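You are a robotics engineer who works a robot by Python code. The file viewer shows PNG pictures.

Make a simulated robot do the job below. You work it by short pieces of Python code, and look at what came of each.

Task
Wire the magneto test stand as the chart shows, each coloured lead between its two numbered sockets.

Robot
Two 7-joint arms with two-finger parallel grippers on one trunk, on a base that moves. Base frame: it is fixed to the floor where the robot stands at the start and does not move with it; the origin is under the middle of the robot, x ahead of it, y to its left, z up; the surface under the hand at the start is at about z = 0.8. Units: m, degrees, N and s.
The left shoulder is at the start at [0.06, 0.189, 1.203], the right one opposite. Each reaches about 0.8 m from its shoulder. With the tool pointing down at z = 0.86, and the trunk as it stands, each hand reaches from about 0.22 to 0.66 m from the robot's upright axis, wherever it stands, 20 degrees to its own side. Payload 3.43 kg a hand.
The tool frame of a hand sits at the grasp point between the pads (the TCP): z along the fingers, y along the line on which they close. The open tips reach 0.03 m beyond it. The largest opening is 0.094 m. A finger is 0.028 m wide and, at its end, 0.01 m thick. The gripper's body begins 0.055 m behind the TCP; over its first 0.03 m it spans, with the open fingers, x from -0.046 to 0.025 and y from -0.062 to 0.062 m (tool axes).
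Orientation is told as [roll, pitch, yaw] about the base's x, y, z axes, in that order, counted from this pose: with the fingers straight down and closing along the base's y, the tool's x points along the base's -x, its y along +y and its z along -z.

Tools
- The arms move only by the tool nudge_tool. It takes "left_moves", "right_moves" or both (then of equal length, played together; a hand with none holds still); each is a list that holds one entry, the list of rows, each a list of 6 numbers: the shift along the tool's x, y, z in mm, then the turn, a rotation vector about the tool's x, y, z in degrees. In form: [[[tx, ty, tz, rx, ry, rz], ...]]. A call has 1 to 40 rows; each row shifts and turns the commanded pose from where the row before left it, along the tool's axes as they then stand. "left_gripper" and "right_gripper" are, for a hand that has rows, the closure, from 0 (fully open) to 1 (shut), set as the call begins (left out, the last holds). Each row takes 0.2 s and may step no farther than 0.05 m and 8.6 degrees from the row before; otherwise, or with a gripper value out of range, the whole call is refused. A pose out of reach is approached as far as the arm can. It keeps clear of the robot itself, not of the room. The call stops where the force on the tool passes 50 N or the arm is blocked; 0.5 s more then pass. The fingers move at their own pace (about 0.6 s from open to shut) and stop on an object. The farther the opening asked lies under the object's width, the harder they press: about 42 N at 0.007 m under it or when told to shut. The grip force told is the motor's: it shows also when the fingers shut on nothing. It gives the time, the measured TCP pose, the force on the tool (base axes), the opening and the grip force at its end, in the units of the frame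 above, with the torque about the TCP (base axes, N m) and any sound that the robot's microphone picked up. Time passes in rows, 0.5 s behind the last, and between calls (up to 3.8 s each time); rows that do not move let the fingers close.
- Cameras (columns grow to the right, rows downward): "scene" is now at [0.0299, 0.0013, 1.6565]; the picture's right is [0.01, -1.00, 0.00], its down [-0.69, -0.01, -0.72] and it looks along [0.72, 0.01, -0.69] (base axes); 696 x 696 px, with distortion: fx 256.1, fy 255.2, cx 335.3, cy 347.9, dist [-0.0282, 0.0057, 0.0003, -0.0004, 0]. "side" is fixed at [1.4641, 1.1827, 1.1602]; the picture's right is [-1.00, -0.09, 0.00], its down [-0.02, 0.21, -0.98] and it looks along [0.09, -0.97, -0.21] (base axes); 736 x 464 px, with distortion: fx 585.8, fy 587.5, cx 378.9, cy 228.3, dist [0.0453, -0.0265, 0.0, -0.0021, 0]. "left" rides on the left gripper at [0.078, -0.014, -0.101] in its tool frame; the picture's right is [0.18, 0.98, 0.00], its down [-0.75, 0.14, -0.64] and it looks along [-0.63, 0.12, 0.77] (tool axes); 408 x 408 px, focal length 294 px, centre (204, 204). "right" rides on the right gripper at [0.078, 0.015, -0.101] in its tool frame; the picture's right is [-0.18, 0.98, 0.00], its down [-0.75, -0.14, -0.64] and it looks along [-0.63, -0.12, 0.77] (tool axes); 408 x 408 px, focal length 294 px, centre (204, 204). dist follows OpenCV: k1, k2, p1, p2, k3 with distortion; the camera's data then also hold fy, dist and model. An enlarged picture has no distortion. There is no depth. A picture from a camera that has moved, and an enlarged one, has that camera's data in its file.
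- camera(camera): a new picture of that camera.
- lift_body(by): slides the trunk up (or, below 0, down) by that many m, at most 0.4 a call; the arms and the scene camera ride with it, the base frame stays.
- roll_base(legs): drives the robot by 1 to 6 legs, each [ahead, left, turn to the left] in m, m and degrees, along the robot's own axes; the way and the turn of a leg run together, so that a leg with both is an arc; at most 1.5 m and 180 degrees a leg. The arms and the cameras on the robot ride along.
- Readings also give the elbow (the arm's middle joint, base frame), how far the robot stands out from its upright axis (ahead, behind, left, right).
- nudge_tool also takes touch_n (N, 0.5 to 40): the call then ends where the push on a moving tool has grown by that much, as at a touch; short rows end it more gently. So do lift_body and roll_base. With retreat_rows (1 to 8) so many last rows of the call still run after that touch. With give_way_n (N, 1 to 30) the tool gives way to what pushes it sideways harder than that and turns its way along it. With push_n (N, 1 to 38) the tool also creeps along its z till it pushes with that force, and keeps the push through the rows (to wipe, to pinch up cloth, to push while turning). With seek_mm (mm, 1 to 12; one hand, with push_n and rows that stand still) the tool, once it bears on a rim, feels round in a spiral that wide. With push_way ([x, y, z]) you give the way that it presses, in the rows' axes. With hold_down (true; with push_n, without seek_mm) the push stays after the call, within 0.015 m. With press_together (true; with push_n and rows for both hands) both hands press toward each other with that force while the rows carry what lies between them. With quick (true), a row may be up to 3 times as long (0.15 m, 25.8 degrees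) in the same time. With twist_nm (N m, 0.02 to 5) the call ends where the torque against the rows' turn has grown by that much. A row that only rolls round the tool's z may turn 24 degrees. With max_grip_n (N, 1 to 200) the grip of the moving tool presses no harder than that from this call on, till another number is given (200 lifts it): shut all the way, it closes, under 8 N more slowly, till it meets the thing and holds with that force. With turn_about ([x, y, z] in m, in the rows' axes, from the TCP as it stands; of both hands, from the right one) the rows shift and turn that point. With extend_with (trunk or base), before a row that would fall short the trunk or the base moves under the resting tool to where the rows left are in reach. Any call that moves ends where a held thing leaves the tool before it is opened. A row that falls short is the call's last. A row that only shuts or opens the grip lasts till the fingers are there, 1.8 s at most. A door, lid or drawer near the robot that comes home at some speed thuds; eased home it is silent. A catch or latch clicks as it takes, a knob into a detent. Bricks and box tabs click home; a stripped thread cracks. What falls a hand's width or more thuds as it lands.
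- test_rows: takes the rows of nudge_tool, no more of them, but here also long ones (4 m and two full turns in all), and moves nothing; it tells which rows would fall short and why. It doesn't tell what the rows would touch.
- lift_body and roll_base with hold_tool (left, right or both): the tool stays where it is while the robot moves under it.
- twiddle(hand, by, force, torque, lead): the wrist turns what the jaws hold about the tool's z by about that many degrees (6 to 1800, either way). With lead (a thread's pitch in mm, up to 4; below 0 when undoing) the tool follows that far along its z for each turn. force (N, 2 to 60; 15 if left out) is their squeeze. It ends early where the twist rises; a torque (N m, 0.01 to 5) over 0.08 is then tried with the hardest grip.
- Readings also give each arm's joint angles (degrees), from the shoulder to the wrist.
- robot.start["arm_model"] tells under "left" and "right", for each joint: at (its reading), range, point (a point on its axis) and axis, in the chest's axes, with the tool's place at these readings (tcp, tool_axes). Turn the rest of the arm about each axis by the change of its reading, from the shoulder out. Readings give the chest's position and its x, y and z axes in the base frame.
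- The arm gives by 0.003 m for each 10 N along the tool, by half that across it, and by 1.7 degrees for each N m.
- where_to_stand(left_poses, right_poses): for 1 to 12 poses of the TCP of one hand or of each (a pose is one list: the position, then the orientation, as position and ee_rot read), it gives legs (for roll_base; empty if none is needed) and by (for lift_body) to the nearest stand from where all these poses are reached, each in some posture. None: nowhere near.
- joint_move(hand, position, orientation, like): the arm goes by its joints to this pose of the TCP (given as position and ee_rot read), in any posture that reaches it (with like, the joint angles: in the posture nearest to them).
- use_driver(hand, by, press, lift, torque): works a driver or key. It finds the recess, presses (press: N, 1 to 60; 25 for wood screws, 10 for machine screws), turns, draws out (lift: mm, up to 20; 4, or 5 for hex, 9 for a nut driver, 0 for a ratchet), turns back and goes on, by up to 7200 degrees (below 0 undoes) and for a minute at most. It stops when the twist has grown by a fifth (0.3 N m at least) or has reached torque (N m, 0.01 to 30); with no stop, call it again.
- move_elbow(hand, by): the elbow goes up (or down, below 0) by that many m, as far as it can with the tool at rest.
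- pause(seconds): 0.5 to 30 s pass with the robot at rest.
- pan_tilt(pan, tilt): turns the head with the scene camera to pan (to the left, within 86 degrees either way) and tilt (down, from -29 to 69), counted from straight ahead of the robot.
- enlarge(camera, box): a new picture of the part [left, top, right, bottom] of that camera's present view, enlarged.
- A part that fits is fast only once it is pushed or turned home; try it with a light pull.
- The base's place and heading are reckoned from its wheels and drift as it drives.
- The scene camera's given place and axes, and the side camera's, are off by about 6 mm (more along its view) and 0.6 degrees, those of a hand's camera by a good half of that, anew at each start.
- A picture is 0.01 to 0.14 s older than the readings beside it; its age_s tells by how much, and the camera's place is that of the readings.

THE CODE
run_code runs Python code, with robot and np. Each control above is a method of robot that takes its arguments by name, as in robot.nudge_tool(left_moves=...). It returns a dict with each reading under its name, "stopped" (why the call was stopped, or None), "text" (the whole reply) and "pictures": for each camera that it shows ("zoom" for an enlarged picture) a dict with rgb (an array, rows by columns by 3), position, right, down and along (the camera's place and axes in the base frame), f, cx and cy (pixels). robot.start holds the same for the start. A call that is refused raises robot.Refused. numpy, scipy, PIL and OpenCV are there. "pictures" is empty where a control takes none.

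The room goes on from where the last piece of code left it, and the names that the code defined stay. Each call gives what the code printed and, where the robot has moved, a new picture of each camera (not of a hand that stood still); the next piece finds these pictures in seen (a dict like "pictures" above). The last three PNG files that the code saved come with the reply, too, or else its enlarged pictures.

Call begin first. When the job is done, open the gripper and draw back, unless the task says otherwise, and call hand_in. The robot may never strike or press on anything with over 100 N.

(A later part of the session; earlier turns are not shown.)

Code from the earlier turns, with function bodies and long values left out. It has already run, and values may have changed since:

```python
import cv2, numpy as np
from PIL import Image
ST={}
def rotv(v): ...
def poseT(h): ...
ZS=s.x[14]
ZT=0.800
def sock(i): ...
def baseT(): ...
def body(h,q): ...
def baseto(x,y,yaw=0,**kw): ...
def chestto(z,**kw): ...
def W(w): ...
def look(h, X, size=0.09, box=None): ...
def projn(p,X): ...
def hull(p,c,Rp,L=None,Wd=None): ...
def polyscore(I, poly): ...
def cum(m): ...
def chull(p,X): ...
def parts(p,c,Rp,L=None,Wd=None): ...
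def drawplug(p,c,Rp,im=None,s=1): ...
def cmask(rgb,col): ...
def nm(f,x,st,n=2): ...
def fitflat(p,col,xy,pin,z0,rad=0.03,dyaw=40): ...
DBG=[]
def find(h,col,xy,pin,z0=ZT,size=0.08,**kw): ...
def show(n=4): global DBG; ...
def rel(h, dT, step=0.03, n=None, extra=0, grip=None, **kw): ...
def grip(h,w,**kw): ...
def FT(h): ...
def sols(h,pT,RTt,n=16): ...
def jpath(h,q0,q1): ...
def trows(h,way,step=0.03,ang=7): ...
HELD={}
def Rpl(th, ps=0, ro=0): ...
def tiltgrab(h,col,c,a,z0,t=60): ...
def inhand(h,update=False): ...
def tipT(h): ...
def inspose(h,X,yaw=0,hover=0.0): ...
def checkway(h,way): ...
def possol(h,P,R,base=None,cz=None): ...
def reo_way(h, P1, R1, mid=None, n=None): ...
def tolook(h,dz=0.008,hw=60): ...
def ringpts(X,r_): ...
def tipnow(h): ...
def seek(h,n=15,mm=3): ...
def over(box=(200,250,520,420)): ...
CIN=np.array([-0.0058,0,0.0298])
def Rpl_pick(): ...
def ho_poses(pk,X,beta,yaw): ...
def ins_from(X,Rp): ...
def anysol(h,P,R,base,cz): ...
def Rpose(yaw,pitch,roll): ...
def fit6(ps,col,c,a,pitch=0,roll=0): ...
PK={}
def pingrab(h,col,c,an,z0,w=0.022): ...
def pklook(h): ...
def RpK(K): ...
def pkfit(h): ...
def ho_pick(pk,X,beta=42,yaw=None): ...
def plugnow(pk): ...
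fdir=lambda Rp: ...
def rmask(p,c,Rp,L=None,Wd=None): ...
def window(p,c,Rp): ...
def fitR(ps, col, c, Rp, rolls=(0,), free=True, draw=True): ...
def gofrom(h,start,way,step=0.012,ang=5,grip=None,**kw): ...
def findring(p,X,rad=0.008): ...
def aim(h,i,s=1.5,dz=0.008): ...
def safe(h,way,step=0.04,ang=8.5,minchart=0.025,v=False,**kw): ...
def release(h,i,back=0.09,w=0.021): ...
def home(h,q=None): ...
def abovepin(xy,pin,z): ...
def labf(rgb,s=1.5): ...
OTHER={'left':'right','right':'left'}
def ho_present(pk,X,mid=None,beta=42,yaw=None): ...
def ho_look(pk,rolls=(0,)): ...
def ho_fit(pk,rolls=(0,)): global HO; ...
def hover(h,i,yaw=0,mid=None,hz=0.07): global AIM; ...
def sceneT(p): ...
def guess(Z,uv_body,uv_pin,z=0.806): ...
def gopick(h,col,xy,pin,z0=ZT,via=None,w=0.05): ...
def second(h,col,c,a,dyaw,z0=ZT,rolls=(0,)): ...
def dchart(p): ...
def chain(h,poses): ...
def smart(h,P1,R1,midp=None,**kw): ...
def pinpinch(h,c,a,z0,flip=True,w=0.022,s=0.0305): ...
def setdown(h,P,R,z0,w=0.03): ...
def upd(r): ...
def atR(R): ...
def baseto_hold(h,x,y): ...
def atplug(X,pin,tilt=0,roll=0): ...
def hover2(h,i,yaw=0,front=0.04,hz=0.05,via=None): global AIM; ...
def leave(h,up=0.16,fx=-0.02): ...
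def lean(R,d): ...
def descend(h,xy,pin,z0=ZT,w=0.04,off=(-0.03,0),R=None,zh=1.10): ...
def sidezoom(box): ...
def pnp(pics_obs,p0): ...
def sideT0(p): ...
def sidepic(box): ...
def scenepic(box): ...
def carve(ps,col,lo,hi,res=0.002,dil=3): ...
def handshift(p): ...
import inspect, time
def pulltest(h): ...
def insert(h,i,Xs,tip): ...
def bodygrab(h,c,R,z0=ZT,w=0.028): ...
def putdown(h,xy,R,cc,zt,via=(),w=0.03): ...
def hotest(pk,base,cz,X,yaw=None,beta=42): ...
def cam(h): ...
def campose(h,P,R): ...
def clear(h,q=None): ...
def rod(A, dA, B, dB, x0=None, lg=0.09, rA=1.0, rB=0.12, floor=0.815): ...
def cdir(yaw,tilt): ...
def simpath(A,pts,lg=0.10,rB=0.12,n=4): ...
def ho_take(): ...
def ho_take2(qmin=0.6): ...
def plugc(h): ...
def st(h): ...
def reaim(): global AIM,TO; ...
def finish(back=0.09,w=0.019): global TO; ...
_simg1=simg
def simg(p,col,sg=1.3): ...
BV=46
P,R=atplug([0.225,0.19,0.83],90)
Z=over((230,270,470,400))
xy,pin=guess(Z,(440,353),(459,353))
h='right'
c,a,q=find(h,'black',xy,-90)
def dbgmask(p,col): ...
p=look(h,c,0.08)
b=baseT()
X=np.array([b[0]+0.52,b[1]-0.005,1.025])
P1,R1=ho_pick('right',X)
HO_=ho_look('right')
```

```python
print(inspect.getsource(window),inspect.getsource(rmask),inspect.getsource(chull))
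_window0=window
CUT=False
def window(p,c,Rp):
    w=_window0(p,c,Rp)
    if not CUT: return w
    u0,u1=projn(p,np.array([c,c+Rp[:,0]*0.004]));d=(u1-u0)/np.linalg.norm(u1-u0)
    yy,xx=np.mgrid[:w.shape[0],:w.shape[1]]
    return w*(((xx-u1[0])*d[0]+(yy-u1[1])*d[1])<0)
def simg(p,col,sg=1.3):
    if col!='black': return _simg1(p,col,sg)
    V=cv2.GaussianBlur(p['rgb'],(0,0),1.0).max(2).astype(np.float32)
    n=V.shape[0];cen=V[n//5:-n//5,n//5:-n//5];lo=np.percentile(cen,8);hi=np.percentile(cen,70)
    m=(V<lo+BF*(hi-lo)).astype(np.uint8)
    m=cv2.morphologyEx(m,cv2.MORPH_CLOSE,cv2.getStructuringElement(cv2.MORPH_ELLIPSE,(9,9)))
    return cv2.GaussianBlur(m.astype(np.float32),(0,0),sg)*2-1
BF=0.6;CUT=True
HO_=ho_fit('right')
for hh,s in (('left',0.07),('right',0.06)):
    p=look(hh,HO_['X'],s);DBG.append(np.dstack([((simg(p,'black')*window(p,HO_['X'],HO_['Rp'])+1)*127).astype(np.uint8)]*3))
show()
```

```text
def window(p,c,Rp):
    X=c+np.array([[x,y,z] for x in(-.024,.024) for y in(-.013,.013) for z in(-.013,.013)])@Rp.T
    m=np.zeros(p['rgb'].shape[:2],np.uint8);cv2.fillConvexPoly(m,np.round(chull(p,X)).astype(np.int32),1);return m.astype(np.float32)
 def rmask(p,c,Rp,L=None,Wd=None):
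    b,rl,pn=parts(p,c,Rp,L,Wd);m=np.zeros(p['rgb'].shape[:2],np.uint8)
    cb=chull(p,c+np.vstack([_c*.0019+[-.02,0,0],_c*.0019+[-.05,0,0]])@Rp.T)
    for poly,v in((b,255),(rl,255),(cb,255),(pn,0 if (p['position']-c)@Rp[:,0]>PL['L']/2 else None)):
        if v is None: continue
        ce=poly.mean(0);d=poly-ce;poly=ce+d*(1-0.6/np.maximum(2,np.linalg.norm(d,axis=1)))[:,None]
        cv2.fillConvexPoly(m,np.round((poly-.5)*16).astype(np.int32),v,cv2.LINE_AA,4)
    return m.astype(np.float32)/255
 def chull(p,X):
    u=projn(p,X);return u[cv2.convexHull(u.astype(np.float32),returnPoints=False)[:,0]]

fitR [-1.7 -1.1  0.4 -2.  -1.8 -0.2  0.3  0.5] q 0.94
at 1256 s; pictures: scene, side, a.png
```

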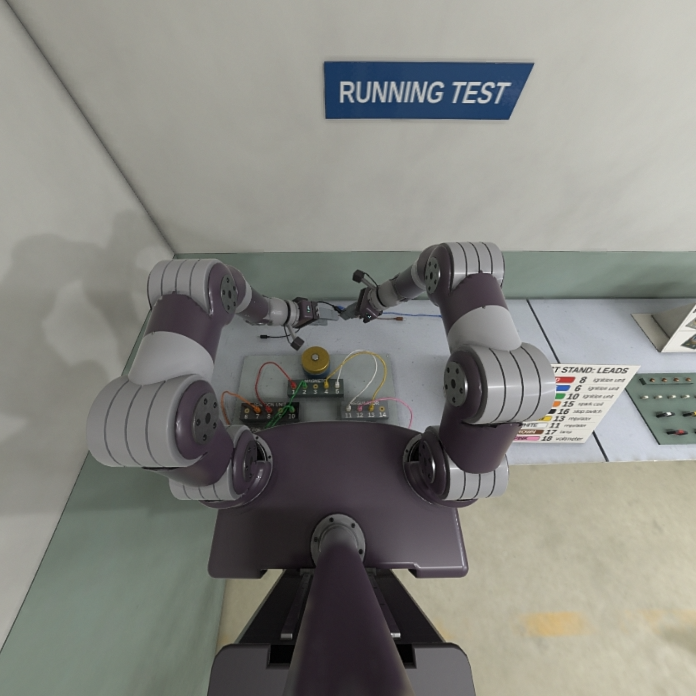

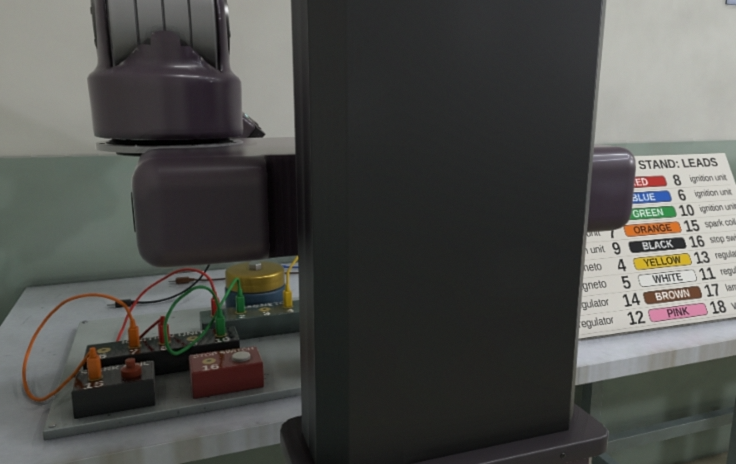

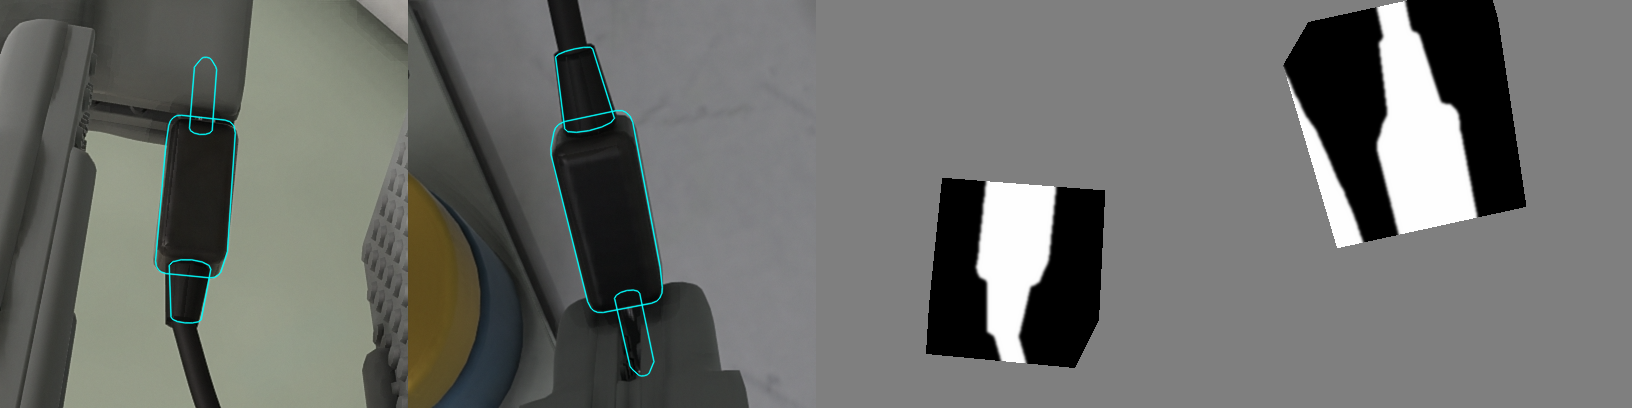

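```python
def ho_in(up=0.):
    pk=HO['pk'];ins=OTHER[pk];X2,Rp2=HO['X'],HO['Rp'];col=PK[pk]['col']
    P2,R2=ins_from(X2,Rp2);f_=fdir(Rp2);a_=Rp2[:,0];P2=P2-a_*up/1000
    way=[(P2-f_*0.035-a_*0.008,R2),(P2-a_*0.006,R2),(P2,R2)]
    t=trows(ins,way);assert 'every row' in t,t
    r=gofrom(ins,HO['tool'],way,grip=W(0.032),touch_n=4);assert not r['stopped']
    return ho_mid(up)
def ho_mid(up=0.):
    pk=HO['pk'];ins=OTHER[pk];X2=HO['X'];col=PK[pk]['col']
    p=look(ins,X2,0.07);Pt,Rt=p['tool'];R0p=Rt@Rpl(30);c0=Pt+Rt@CIN+R0p[:,0]*up/1000
    S_=simg(p,col)*window(p,c0,R0p)
    f=lambda x:-float((S_*rmask(p,c0+R0p@[x[0],x[1],0]/1000,R0p@rotv([0,0,x[2]]))).sum())
    x=nm(f,[0,0,0],[1.5,1.5,3]);c1=c0+R0p@[x[0],x[1],0]/1000;q=-f(x)/((S_!=0)*rmask(p,c1,R0p)).sum()
    DBG.append(drawplug(p,c1,R0p@rotv([0,0,x[2]])));print('between fingers (along, across, turn)',np.round(x,1),'q',round(q,2))
    HO.update(xm=x,qm=q,R0p=R0p,up=up);return x,q
def ho_close(x=None):
    pk=HO['pk'];ins=OTHER[pk];col=PK[pk]['col'];a_=HO['Rp'][:,0];R0p=HO['R0p'];x=HO['xm'] if x is None else x
    assert abs(x[0])<3.5 and abs(x[1])<4
    da=x[0] if x[0]<-1.0 else 0.
    if abs(x[1])>0.8 or da: rel(ins,(R0p[:,1]*x[1]+R0p[:,0]*da)/1000,n=1)
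    r=grip(ins,None);print('width',r[ins+'_width'],FT(ins))
    assert 0.009<r[ins+'_width']<0.013
    HELD[ins]=dict(col=col,c=CIN+Rpl(30)[:,0]*(x[0]-da+0.4+HO['up'])/1000+[0,-0.0003,0],th=30,ps=0.)
    grip(pk,0.018);P,R=poseT(pk);rel(pk,a_*0.02-R[:,2]*0.02,step=0.01)
    sg=1 if pk=='left' else -1;room=clear(pk)['wall']
    dy=0.07 if pk=='right' else float(np.clip(room-0.035,0,0.07))
    if dy<0.04: rel(ins,[0,-(0.04-dy),0])
    rel(pk,[-0.01,sg*dy,0.07]);rel(pk,[0,-0.01*sg,0.05])
def ho_take(up=0.):
    x,q=ho_in(up);assert q>0.6;ho_close()
try: ho_in(2.5)
finally: show()
```

```text
between fingers (along, across, turn) [0.2 1.  0.6] q 0.92
at 1259 s; pictures: scene, left, side, a.png
```

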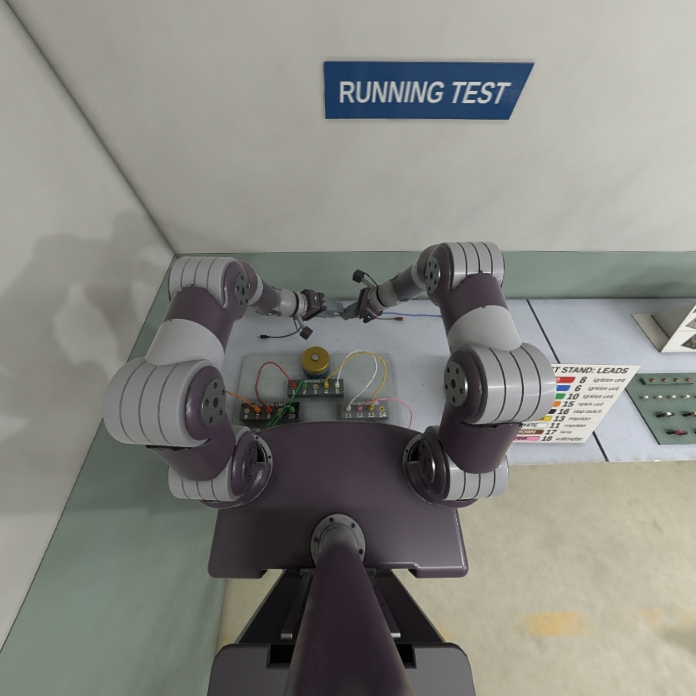

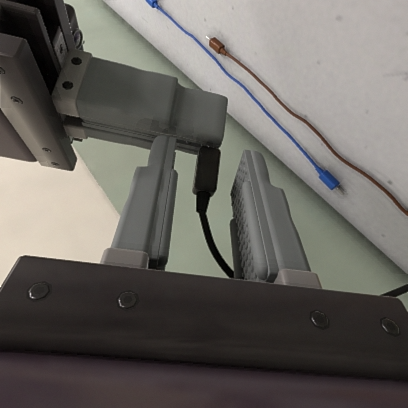

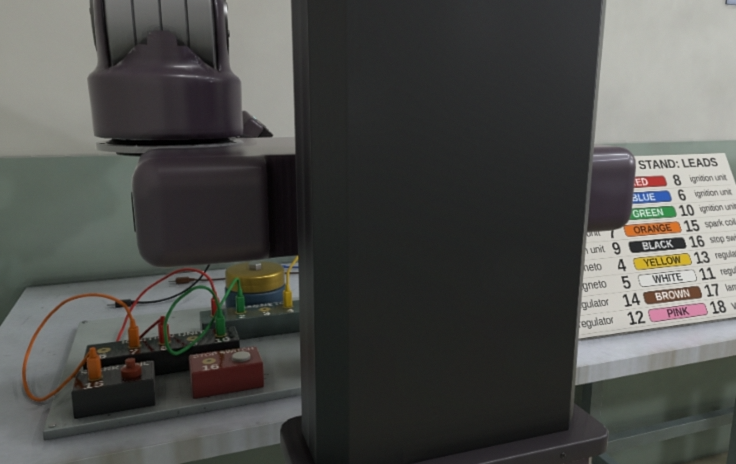

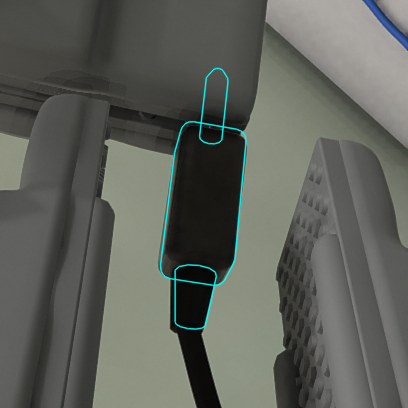

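```python
ho_close();home('right');h='left'
baseto(-0.40,-0.075);rel(h,np.array([0.11,0.01,1.02])-plugc(h))
baseto(-0.49,-0.08);print(plugc(h))
P1,R1=inspose(h,[0.0,0.095,ZS],0,0.125);smart(h,P1,R1,v=True);cam(h)
baseto_hold(h,-0.60,-0.10)
hover2(h,9,0,front=-0.018,hz=0.045,via=[(-0.04,0.112,0.11)]);show()
print(clear(h))
```

```text
width 0.0109 [-0.7103 -0.1244  0.3   ]
home right [15.  0. 30. 87.  0. 52. -0.] [ 0.1209 -0.3655  1.2331]
[0.0157 0.0026 1.0193]
left q [ -2.  -6.  72.  85.  52.  -1. -51.] err 0.0007 chart 0.263
base [-0.5927 -0.0997 -0.355 ] [  1.  34.  24.  92.  50.   0. -51.]
left q [   4.    8.   94.   49.  137.    2. -140.] err 0.0022 chart 0.296
F [-0.5089  0.3332  0.3   ]
ring-model [2.4 0.8 0. ] q 0.49 tip-ring [-2.6 -1.7 14.6]
{'chart': np.float64(0.3), 'armlow': np.float64(1.043), 'wall': np.float64(0.292)}
at 1282 s; pictures: scene, right, left, side, a.png
```

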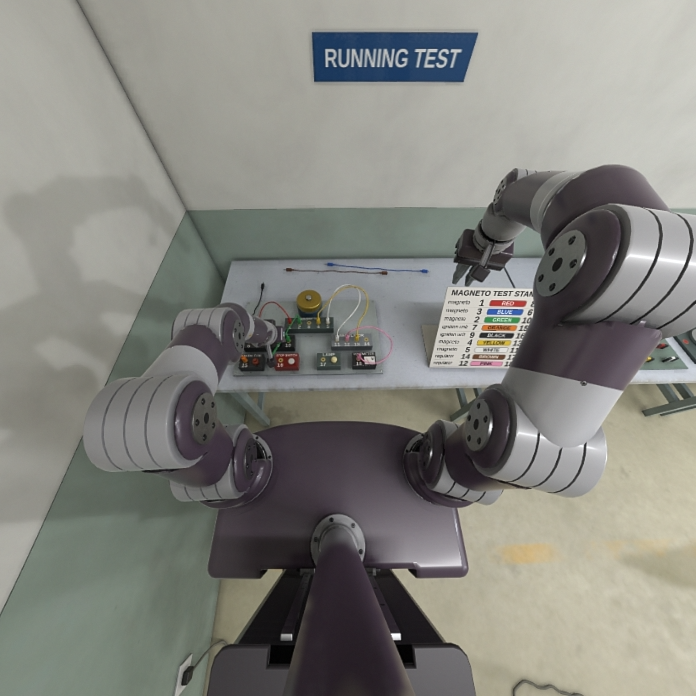

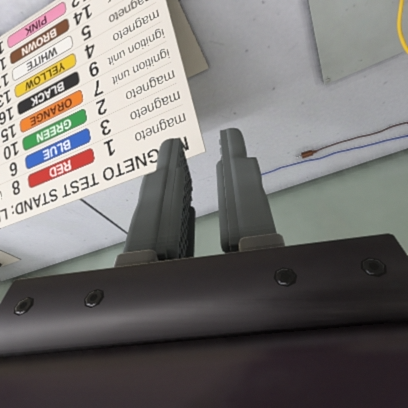

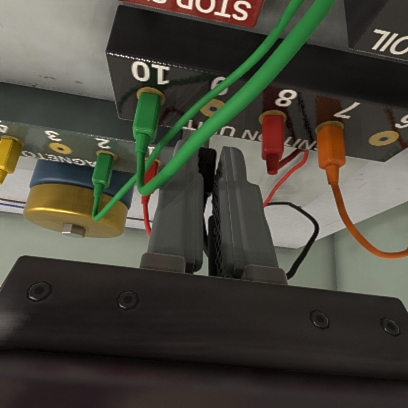

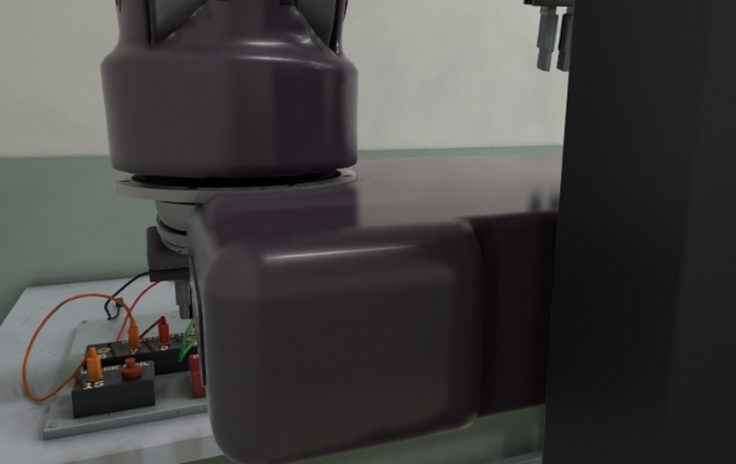

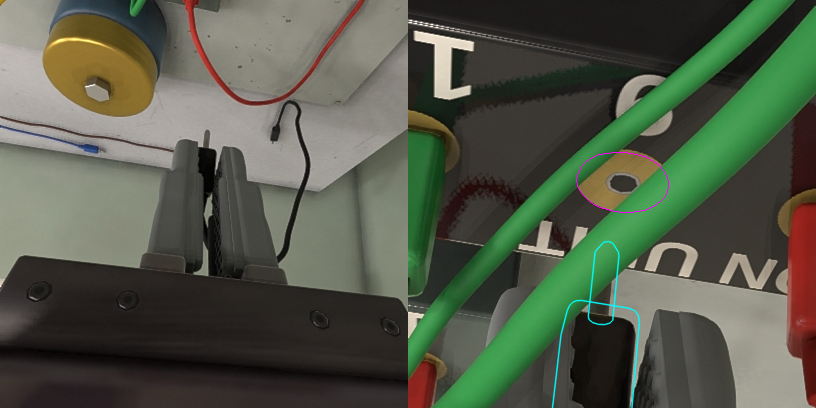

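```python
try: finish(w=0.019);cam(h)
finally: show()
```

```text
ring-model [-0.2 -0.   0. ] q 0.5 tip-ring [-2.5 -1.7 14.6]
ring-model [-2.   0.6  0. ] q 0.65 tip-ring [-1.6 -0.3  4.7]
seek: heard snap depth -12.9 went [-0.2 -0.4 -4.6] tip-ring [ -2.1  -0.3 -13. ]  [0.8569 1.6987 7.1   ]
press [-1.5  1.4 15.1] dz -0.8 None None
done 9 black [   3.  -14.   96.   70.  164.    3. -165.]
at 1309 s; pictures: scene, left, side, a.png
```

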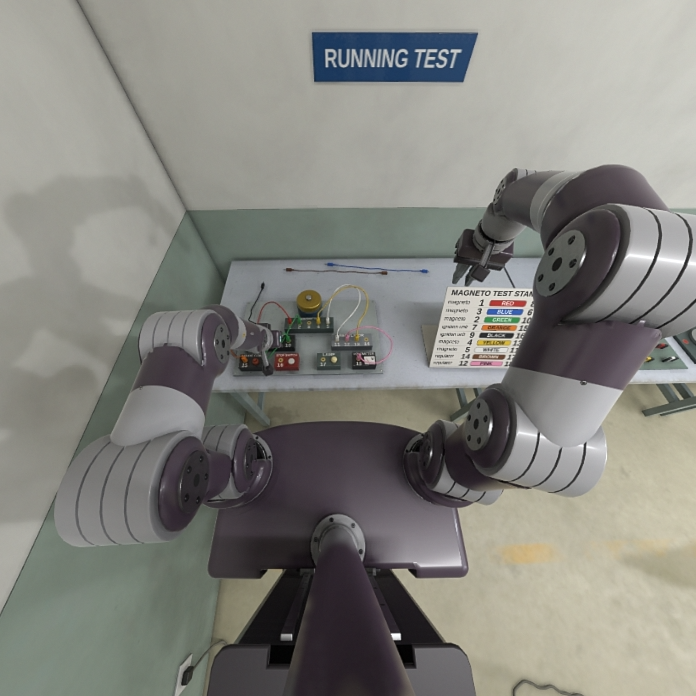

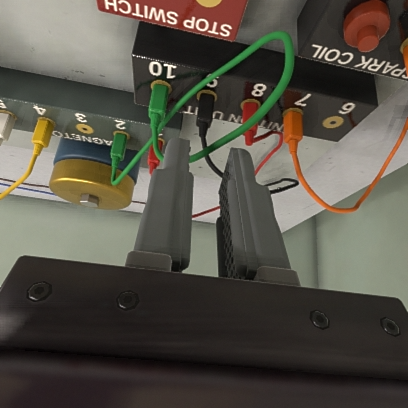

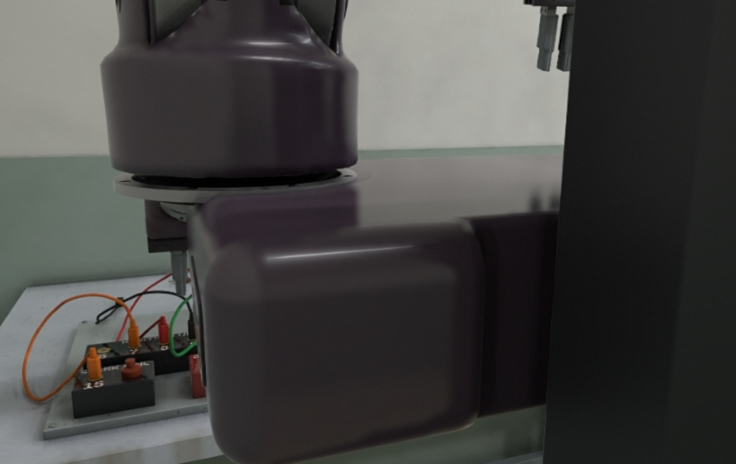

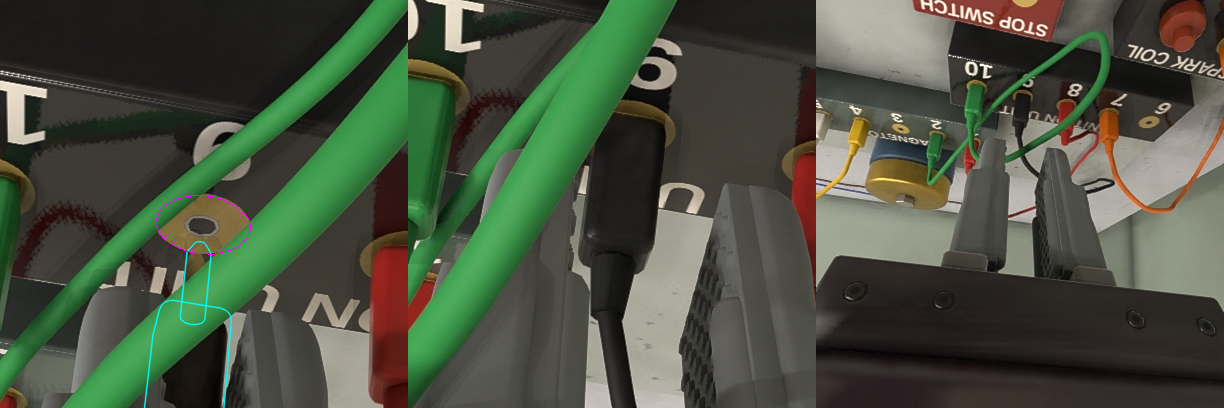

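```python
r=chestto(1.40,touch_n=3);print(r['stopped'],FT(h))
home(h)
baseto(-0.55,-0.22)
Image.fromarray(sidezoom((115,285,240,364))).save('b.png')
Z=over((205,280,345,410));Image.fromarray(Z['rgb']).save('c.png')
```

```text
None [ 0.5382 -0.0184  0.    ]
home left [22.  1. 28. 90.  0. 48. -0.] [-0.1552  0.2413  1.3883]
at 1326 s; pictures: scene, right, left, side, b.png, c.png
```

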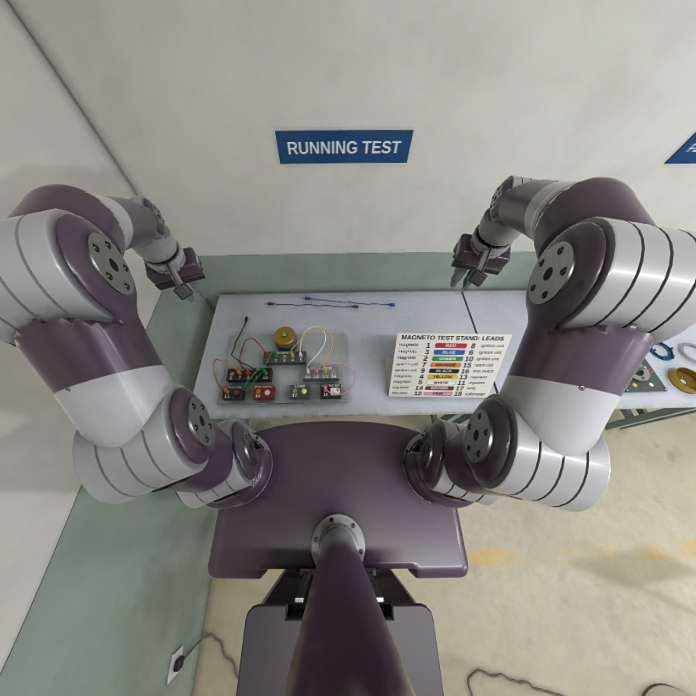

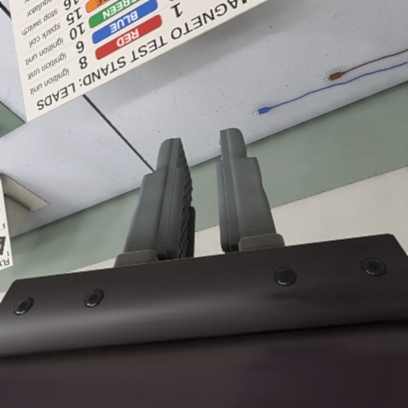

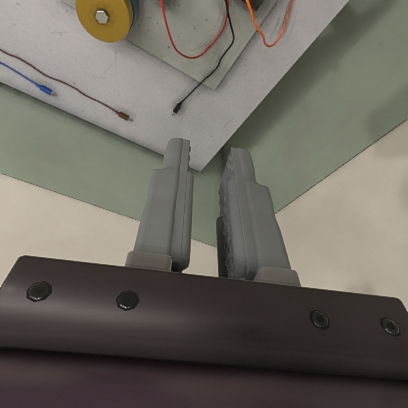

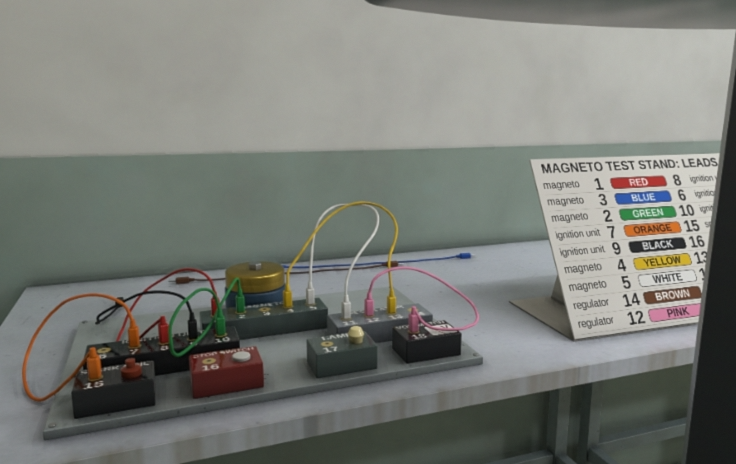

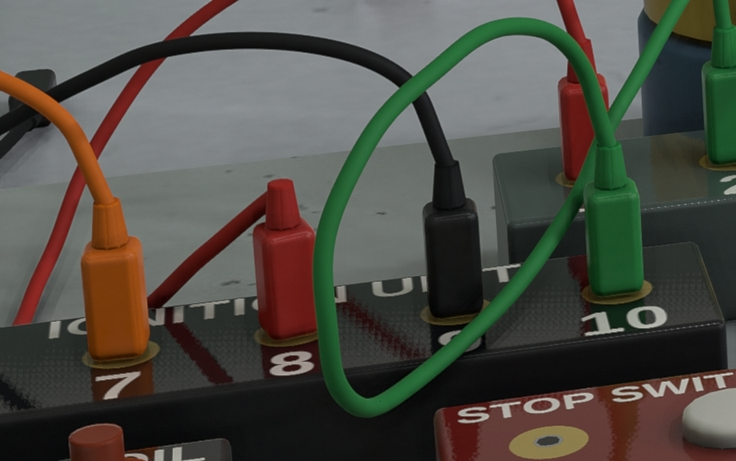

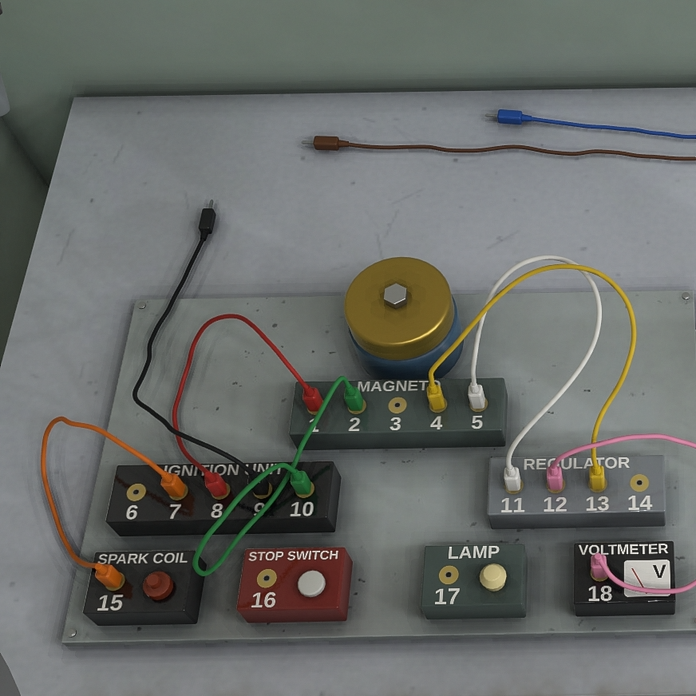

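```python
xy,pin=guess(Z,(208,218),(212,201));print(xy,pin)
baseto(-0.42,-0.05);chestto(1.22);baseto(-0.305,-0.05);h='left'
descend(h,xy,pin)
CUT=False;BF=0.28
c,a,q=find(h,'black',xy,pin);dbgmask(look(h,c,0.08),'black');show()
```

```text
[0.2291 0.2207] -1.4011808403556738
left q [ 10.  63.  26.  51.   0.  41. -11.] err 0.003 chart 0.124
find black [0.2303 0.2198 0.806 ] -3.5 q 0.95
at 1338 s; pictures: scene, right, left, side, a.png
```

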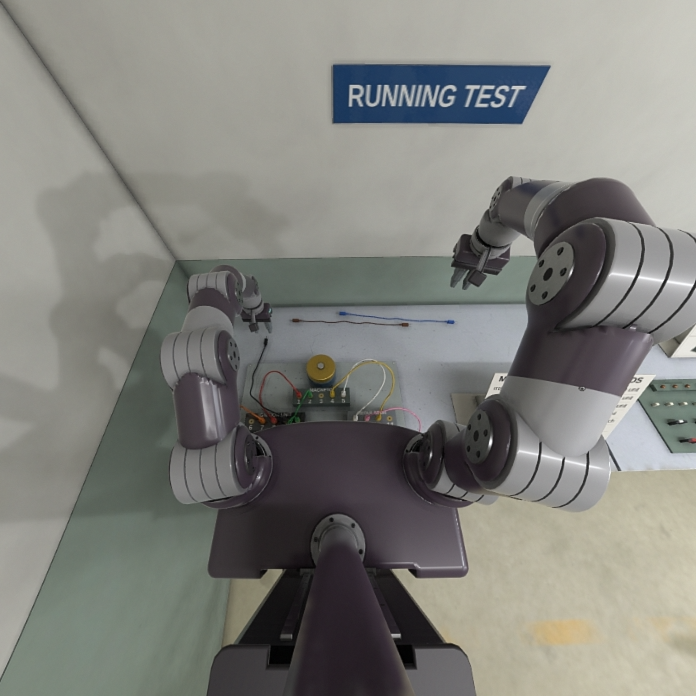

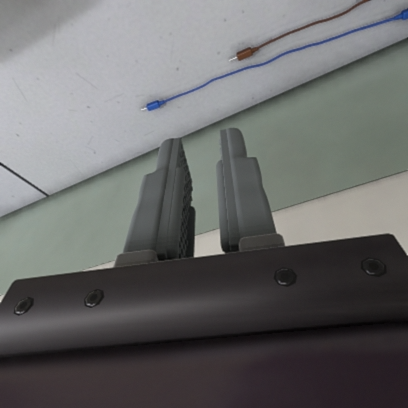

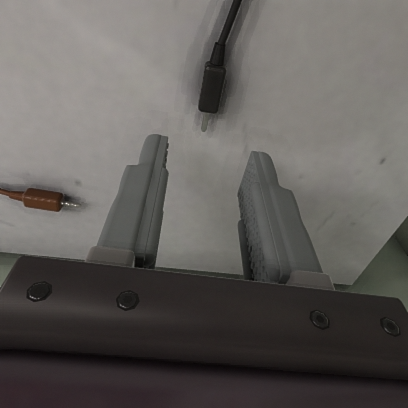

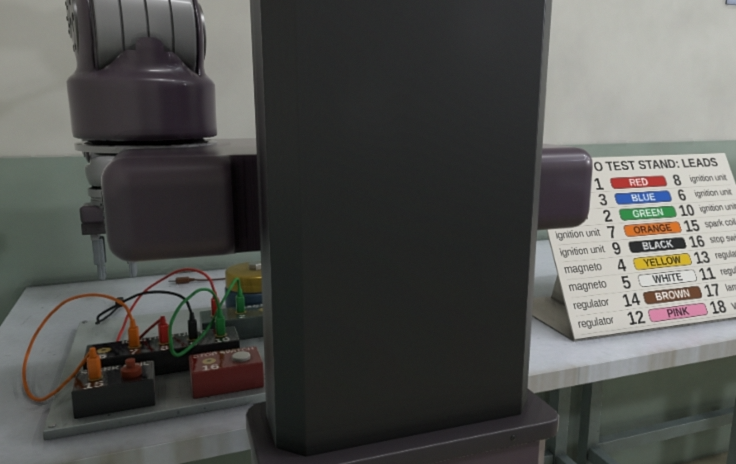

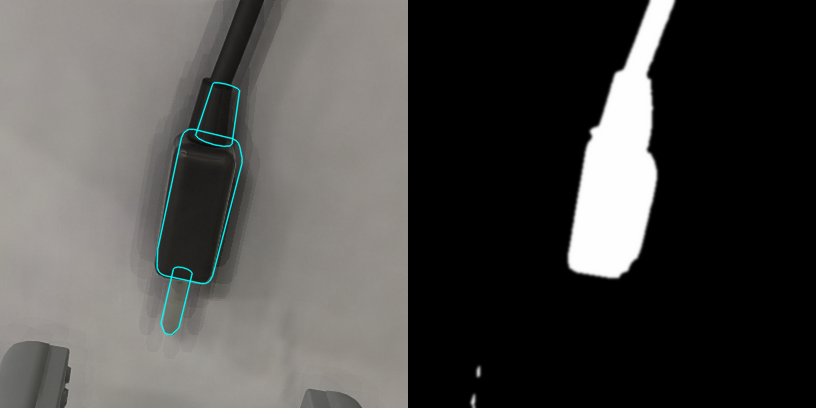

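```python
a=-1.5
pingrab(h,'black',c+[0.0005,-0.0006,0],[a,0,0],ZT,w=0.018)
assert 0.001<ST[h+'_width']<0.006
A=sock(9)+[0,0,0.036]
safe(h,chain(h,[atplug([0.228,0.22,0.84],a,0),atplug([0.205,0.21,0.93],12,0)]));st(h)
chestto(1.36);st(h);cam(h)
safe(h,chain(h,[atplug([0.13,0.20,1.15],45,0)]));st(h)
baseto(-0.44,-0.05);st(h)
safe(h,chain(h,[atplug([-0.02,0.20,1.21],78,0)]));st(h);cam(h)
baseto(-0.63,-0.04);st(h)
show()
```

```text
touch True dz -0.0006 [-0.3149  0.0293  0.7   ]
width 0.0019 42.0 [ 0.1647 -0.6188  0.1   ]
plug [0.206 0.209 0.93 ] d 0.307 F [-0.2  0.5 -0.2] wall 0.143
plug [0.206 0.211 1.067] d 0.356 F [-0.8 -0.3  0.4] wall 0.141
plug [0.129 0.199 1.148] d 0.35 F [-0.1  0.2 -0.4] wall 0.193
plug [-0.004  0.195  1.148] d 0.29 F [ 0.3 -0.7  0.3] wall 0.197
plug [-0.019  0.2    1.21 ] d 0.346 F [ 1.  -0.5 -0.1] wall 0.195
plug [-0.208  0.217  1.21 ] d 0.369 F [ 0.1 -0.3 -0.4] wall 0.18
at 1354 s; pictures: scene, right, left, side, a.png
```

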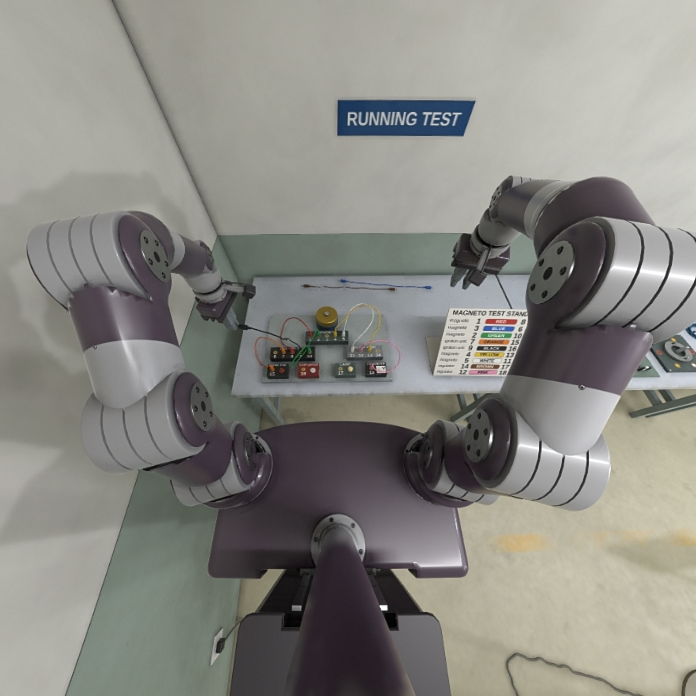

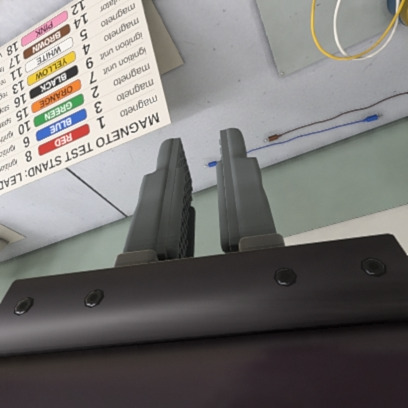

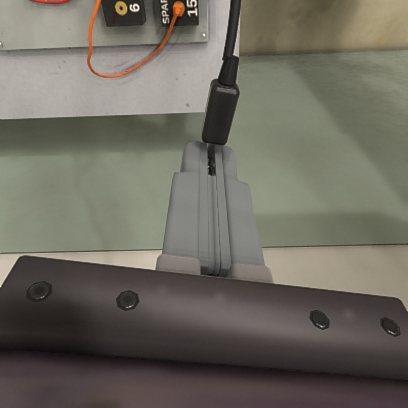

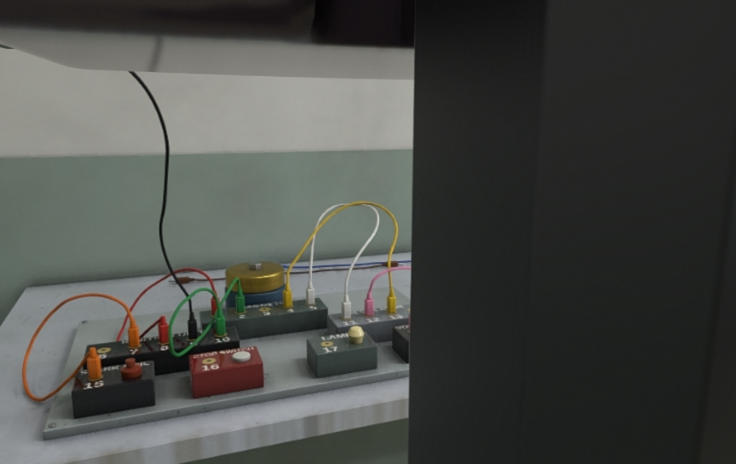

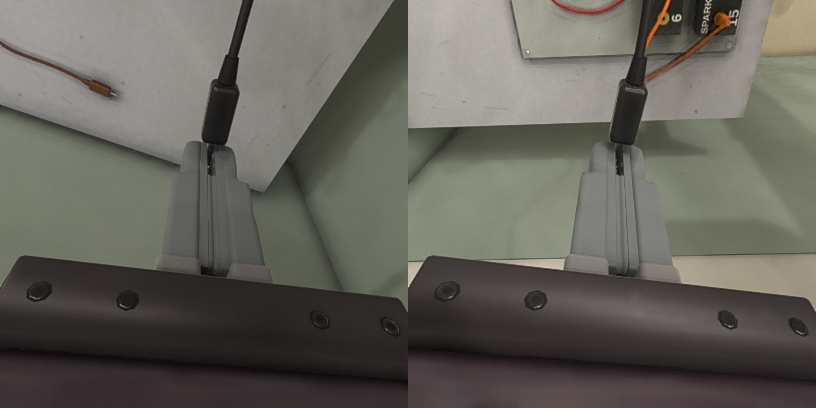

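```python
safe(h,chain(h,[atplug([-0.205,0.195,1.16],104,20)]));st(h)
chestto(1.29);baseto(-0.665,-0.035);st(h)
b=baseT();X=np.array([b[0]+0.43,b[1]+0.22,1.09])
P1,R1=ho_pick('left',X,42,30);safe(h,chain(h,[(P1,R1)]),v=True);st(h);cam(h)
CUT=True;BF=0.6
HO_=ho_look('left')
show()
```

```text
plug [-0.204  0.196  1.16 ] d 0.317 F [-0.4  0.4  0.3] wall 0.134
plug [-0.247  0.201  1.09 ] d 0.283 F [-0.6 -0.1 -0.2] wall 0.126
left q [33. 14. 52. 91. 65. 48. 31.] err 0.0026 chart 0.10400000000000001
plug [-0.231  0.185  1.089] d 0.268 F [-0.6  0.4 -0.1] wall 0.095
right q [-31.  10.  74.  64. 101.  40. -74.] err 0.0028 chart 0.342
fitR [ 2.  -0.7  0.5 -2.7 -0.6 -1.1  0.2  0.4] q 0.95
at 1368 s; pictures: scene, right, left, side, a.png
```

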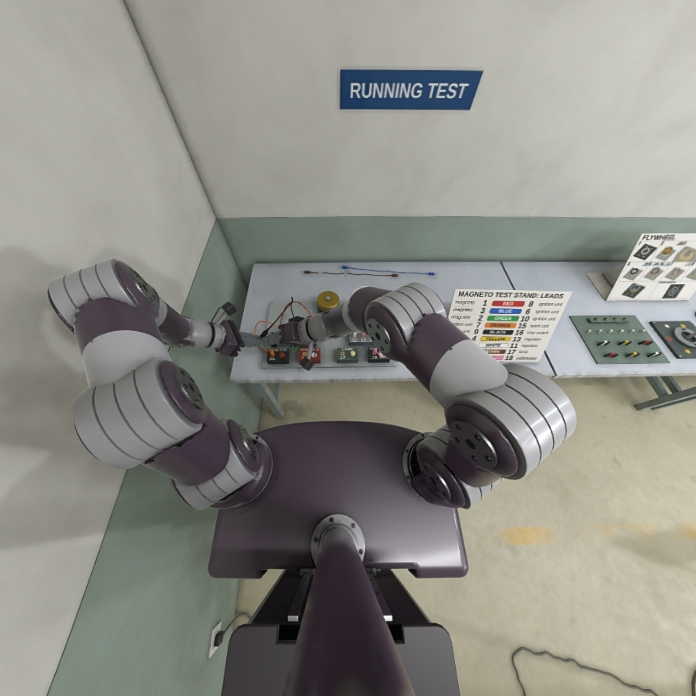

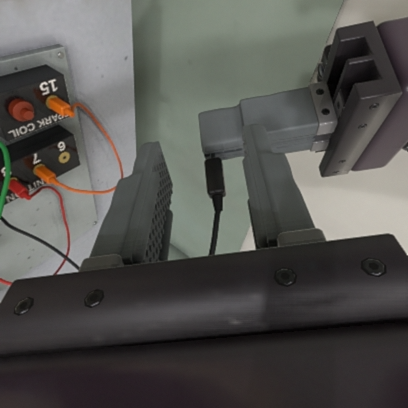

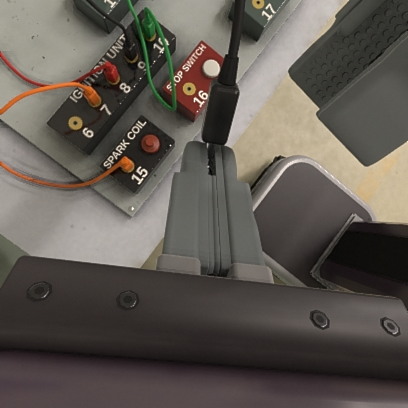

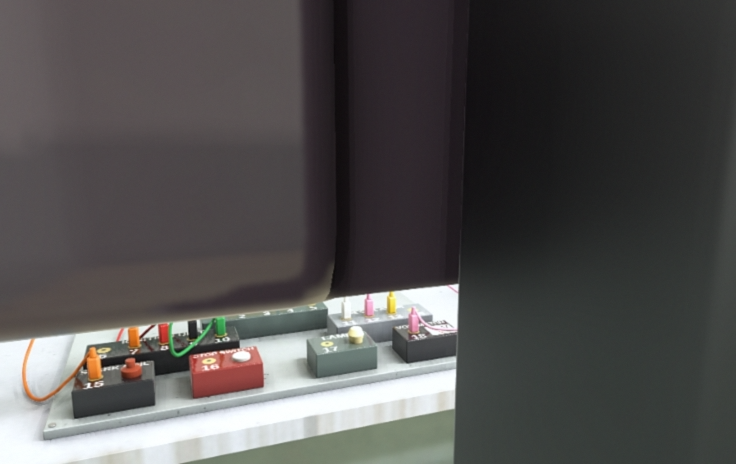

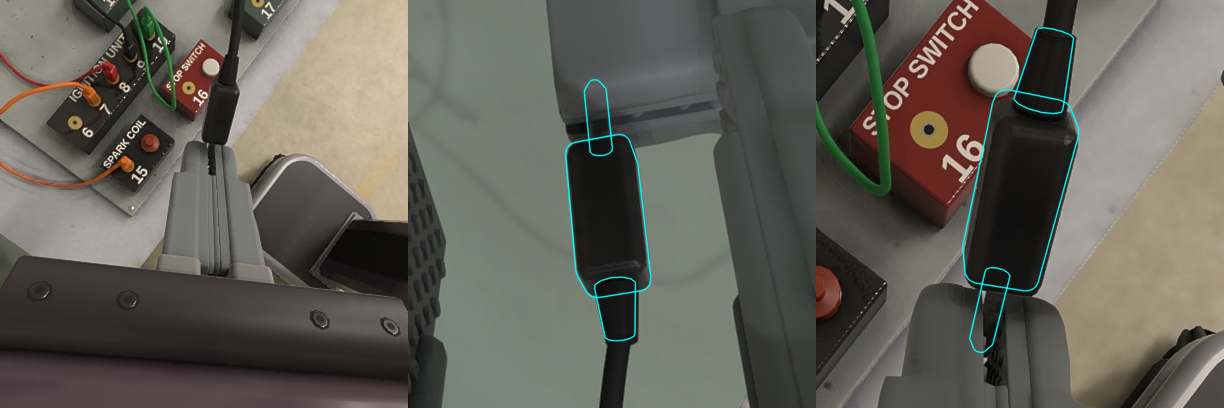

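```python
try:
    ho_take(2.0);home('left');h='right'
    P1,R1=inspose(h,[-0.20,0.14,ZS],12,0.15);smart(h,P1,R1,v=True);cam(h)
    chestto(1.22,hold_tool=h);print(tipnow(h),ST[h+'_joint angles'])
finally: show()
Image.fromarray(over((200,260,380,420))['rgb']).save('b.png')
```

```text
between fingers (along, across, turn) [ 0.  -0.   0.9] q 0.92
width 0.0108 [0.0806 0.1831 1.    ]
home left [ 22.  12.   6. 103.   0.  48.  -1.] [-0.225   0.3104  1.2996]
right q [-50.  32.  51.  60. -56.  22.  88.] err 0.0016 chart 0.281
[-0.2008  0.1382  0.9952] [-49.8, 23.8, 43.7, 68.7, -44.1, 26.0, 74.7]
at 1384 s; pictures: scene, right, left, side, a.png, b.png
```

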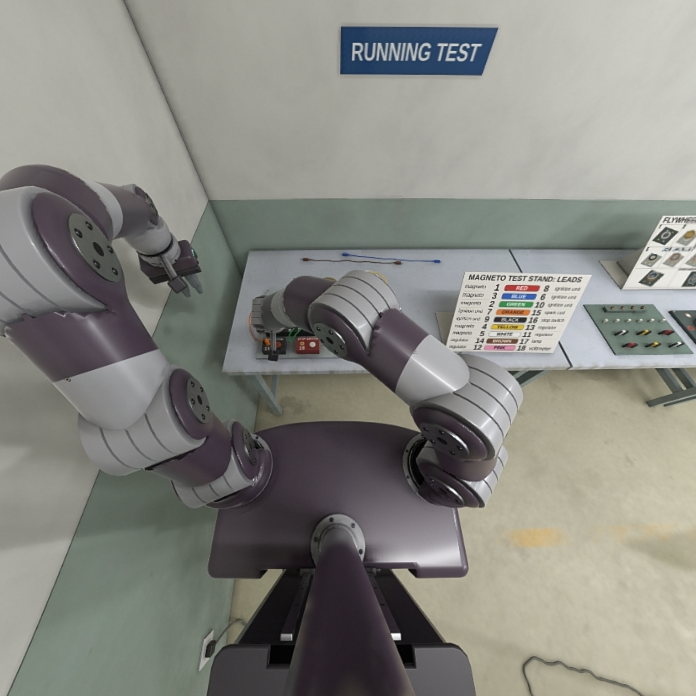

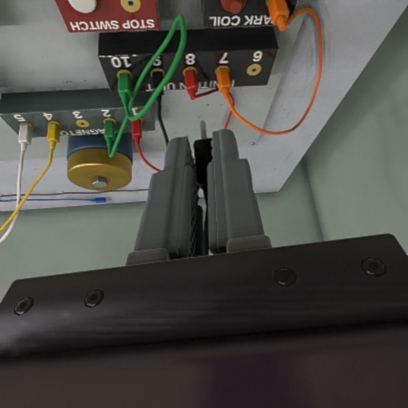

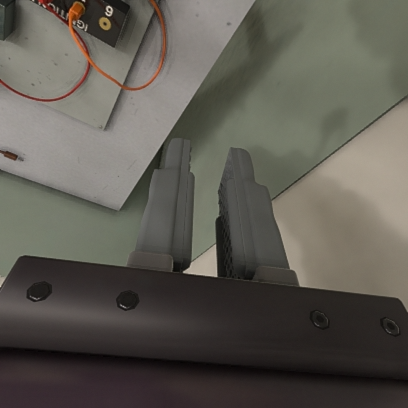

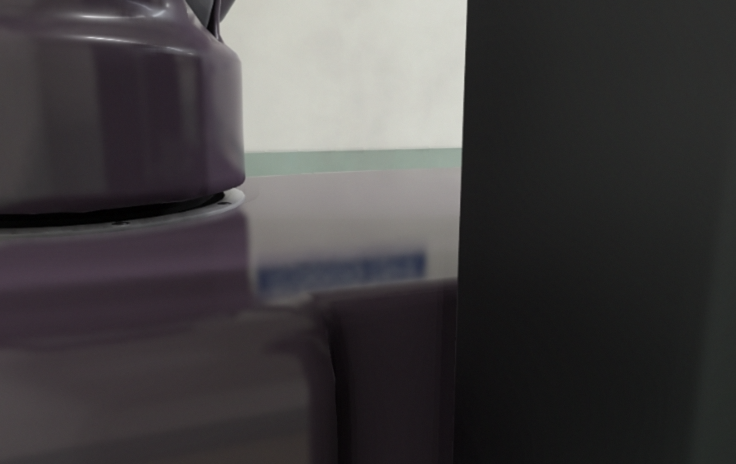

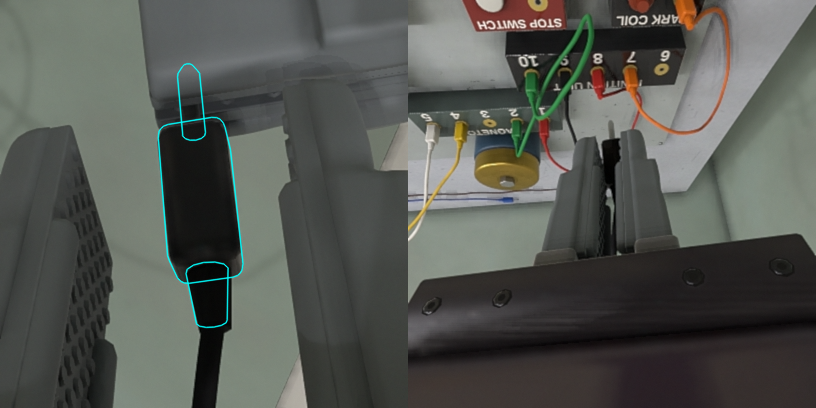

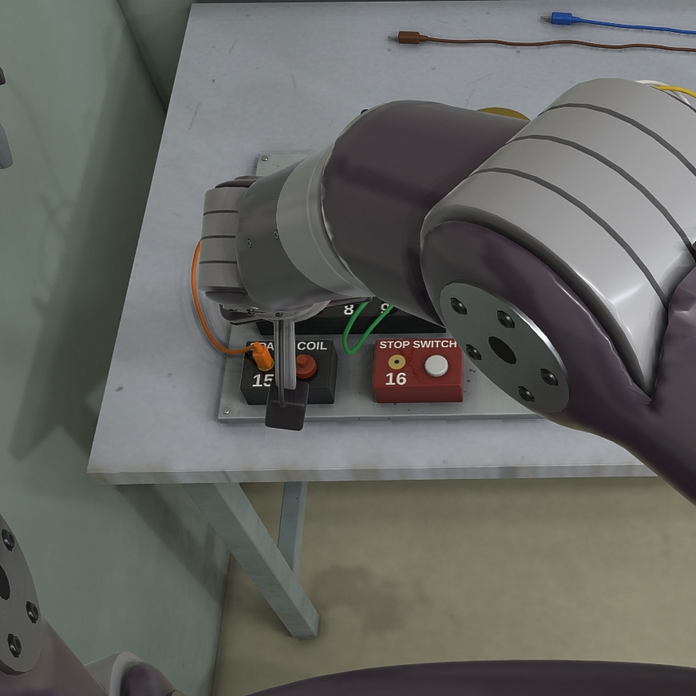

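```python
hover2(h,16,0,front=0.025,hz=0.045,via=[(-0.2,0.10,0.10)]);show()
```

```text
right q [-44.  43.  52.  49. -58.  24.  96.] err 0.0007 chart 0.291
F [-0.1025  0.2636 -0.6   ]
ring-model [-3.  -3.2  0. ] q 0.96 tip-ring [ 3.   3.  16.2]
at 1388 s; pictures: scene, right, side, a.png
```

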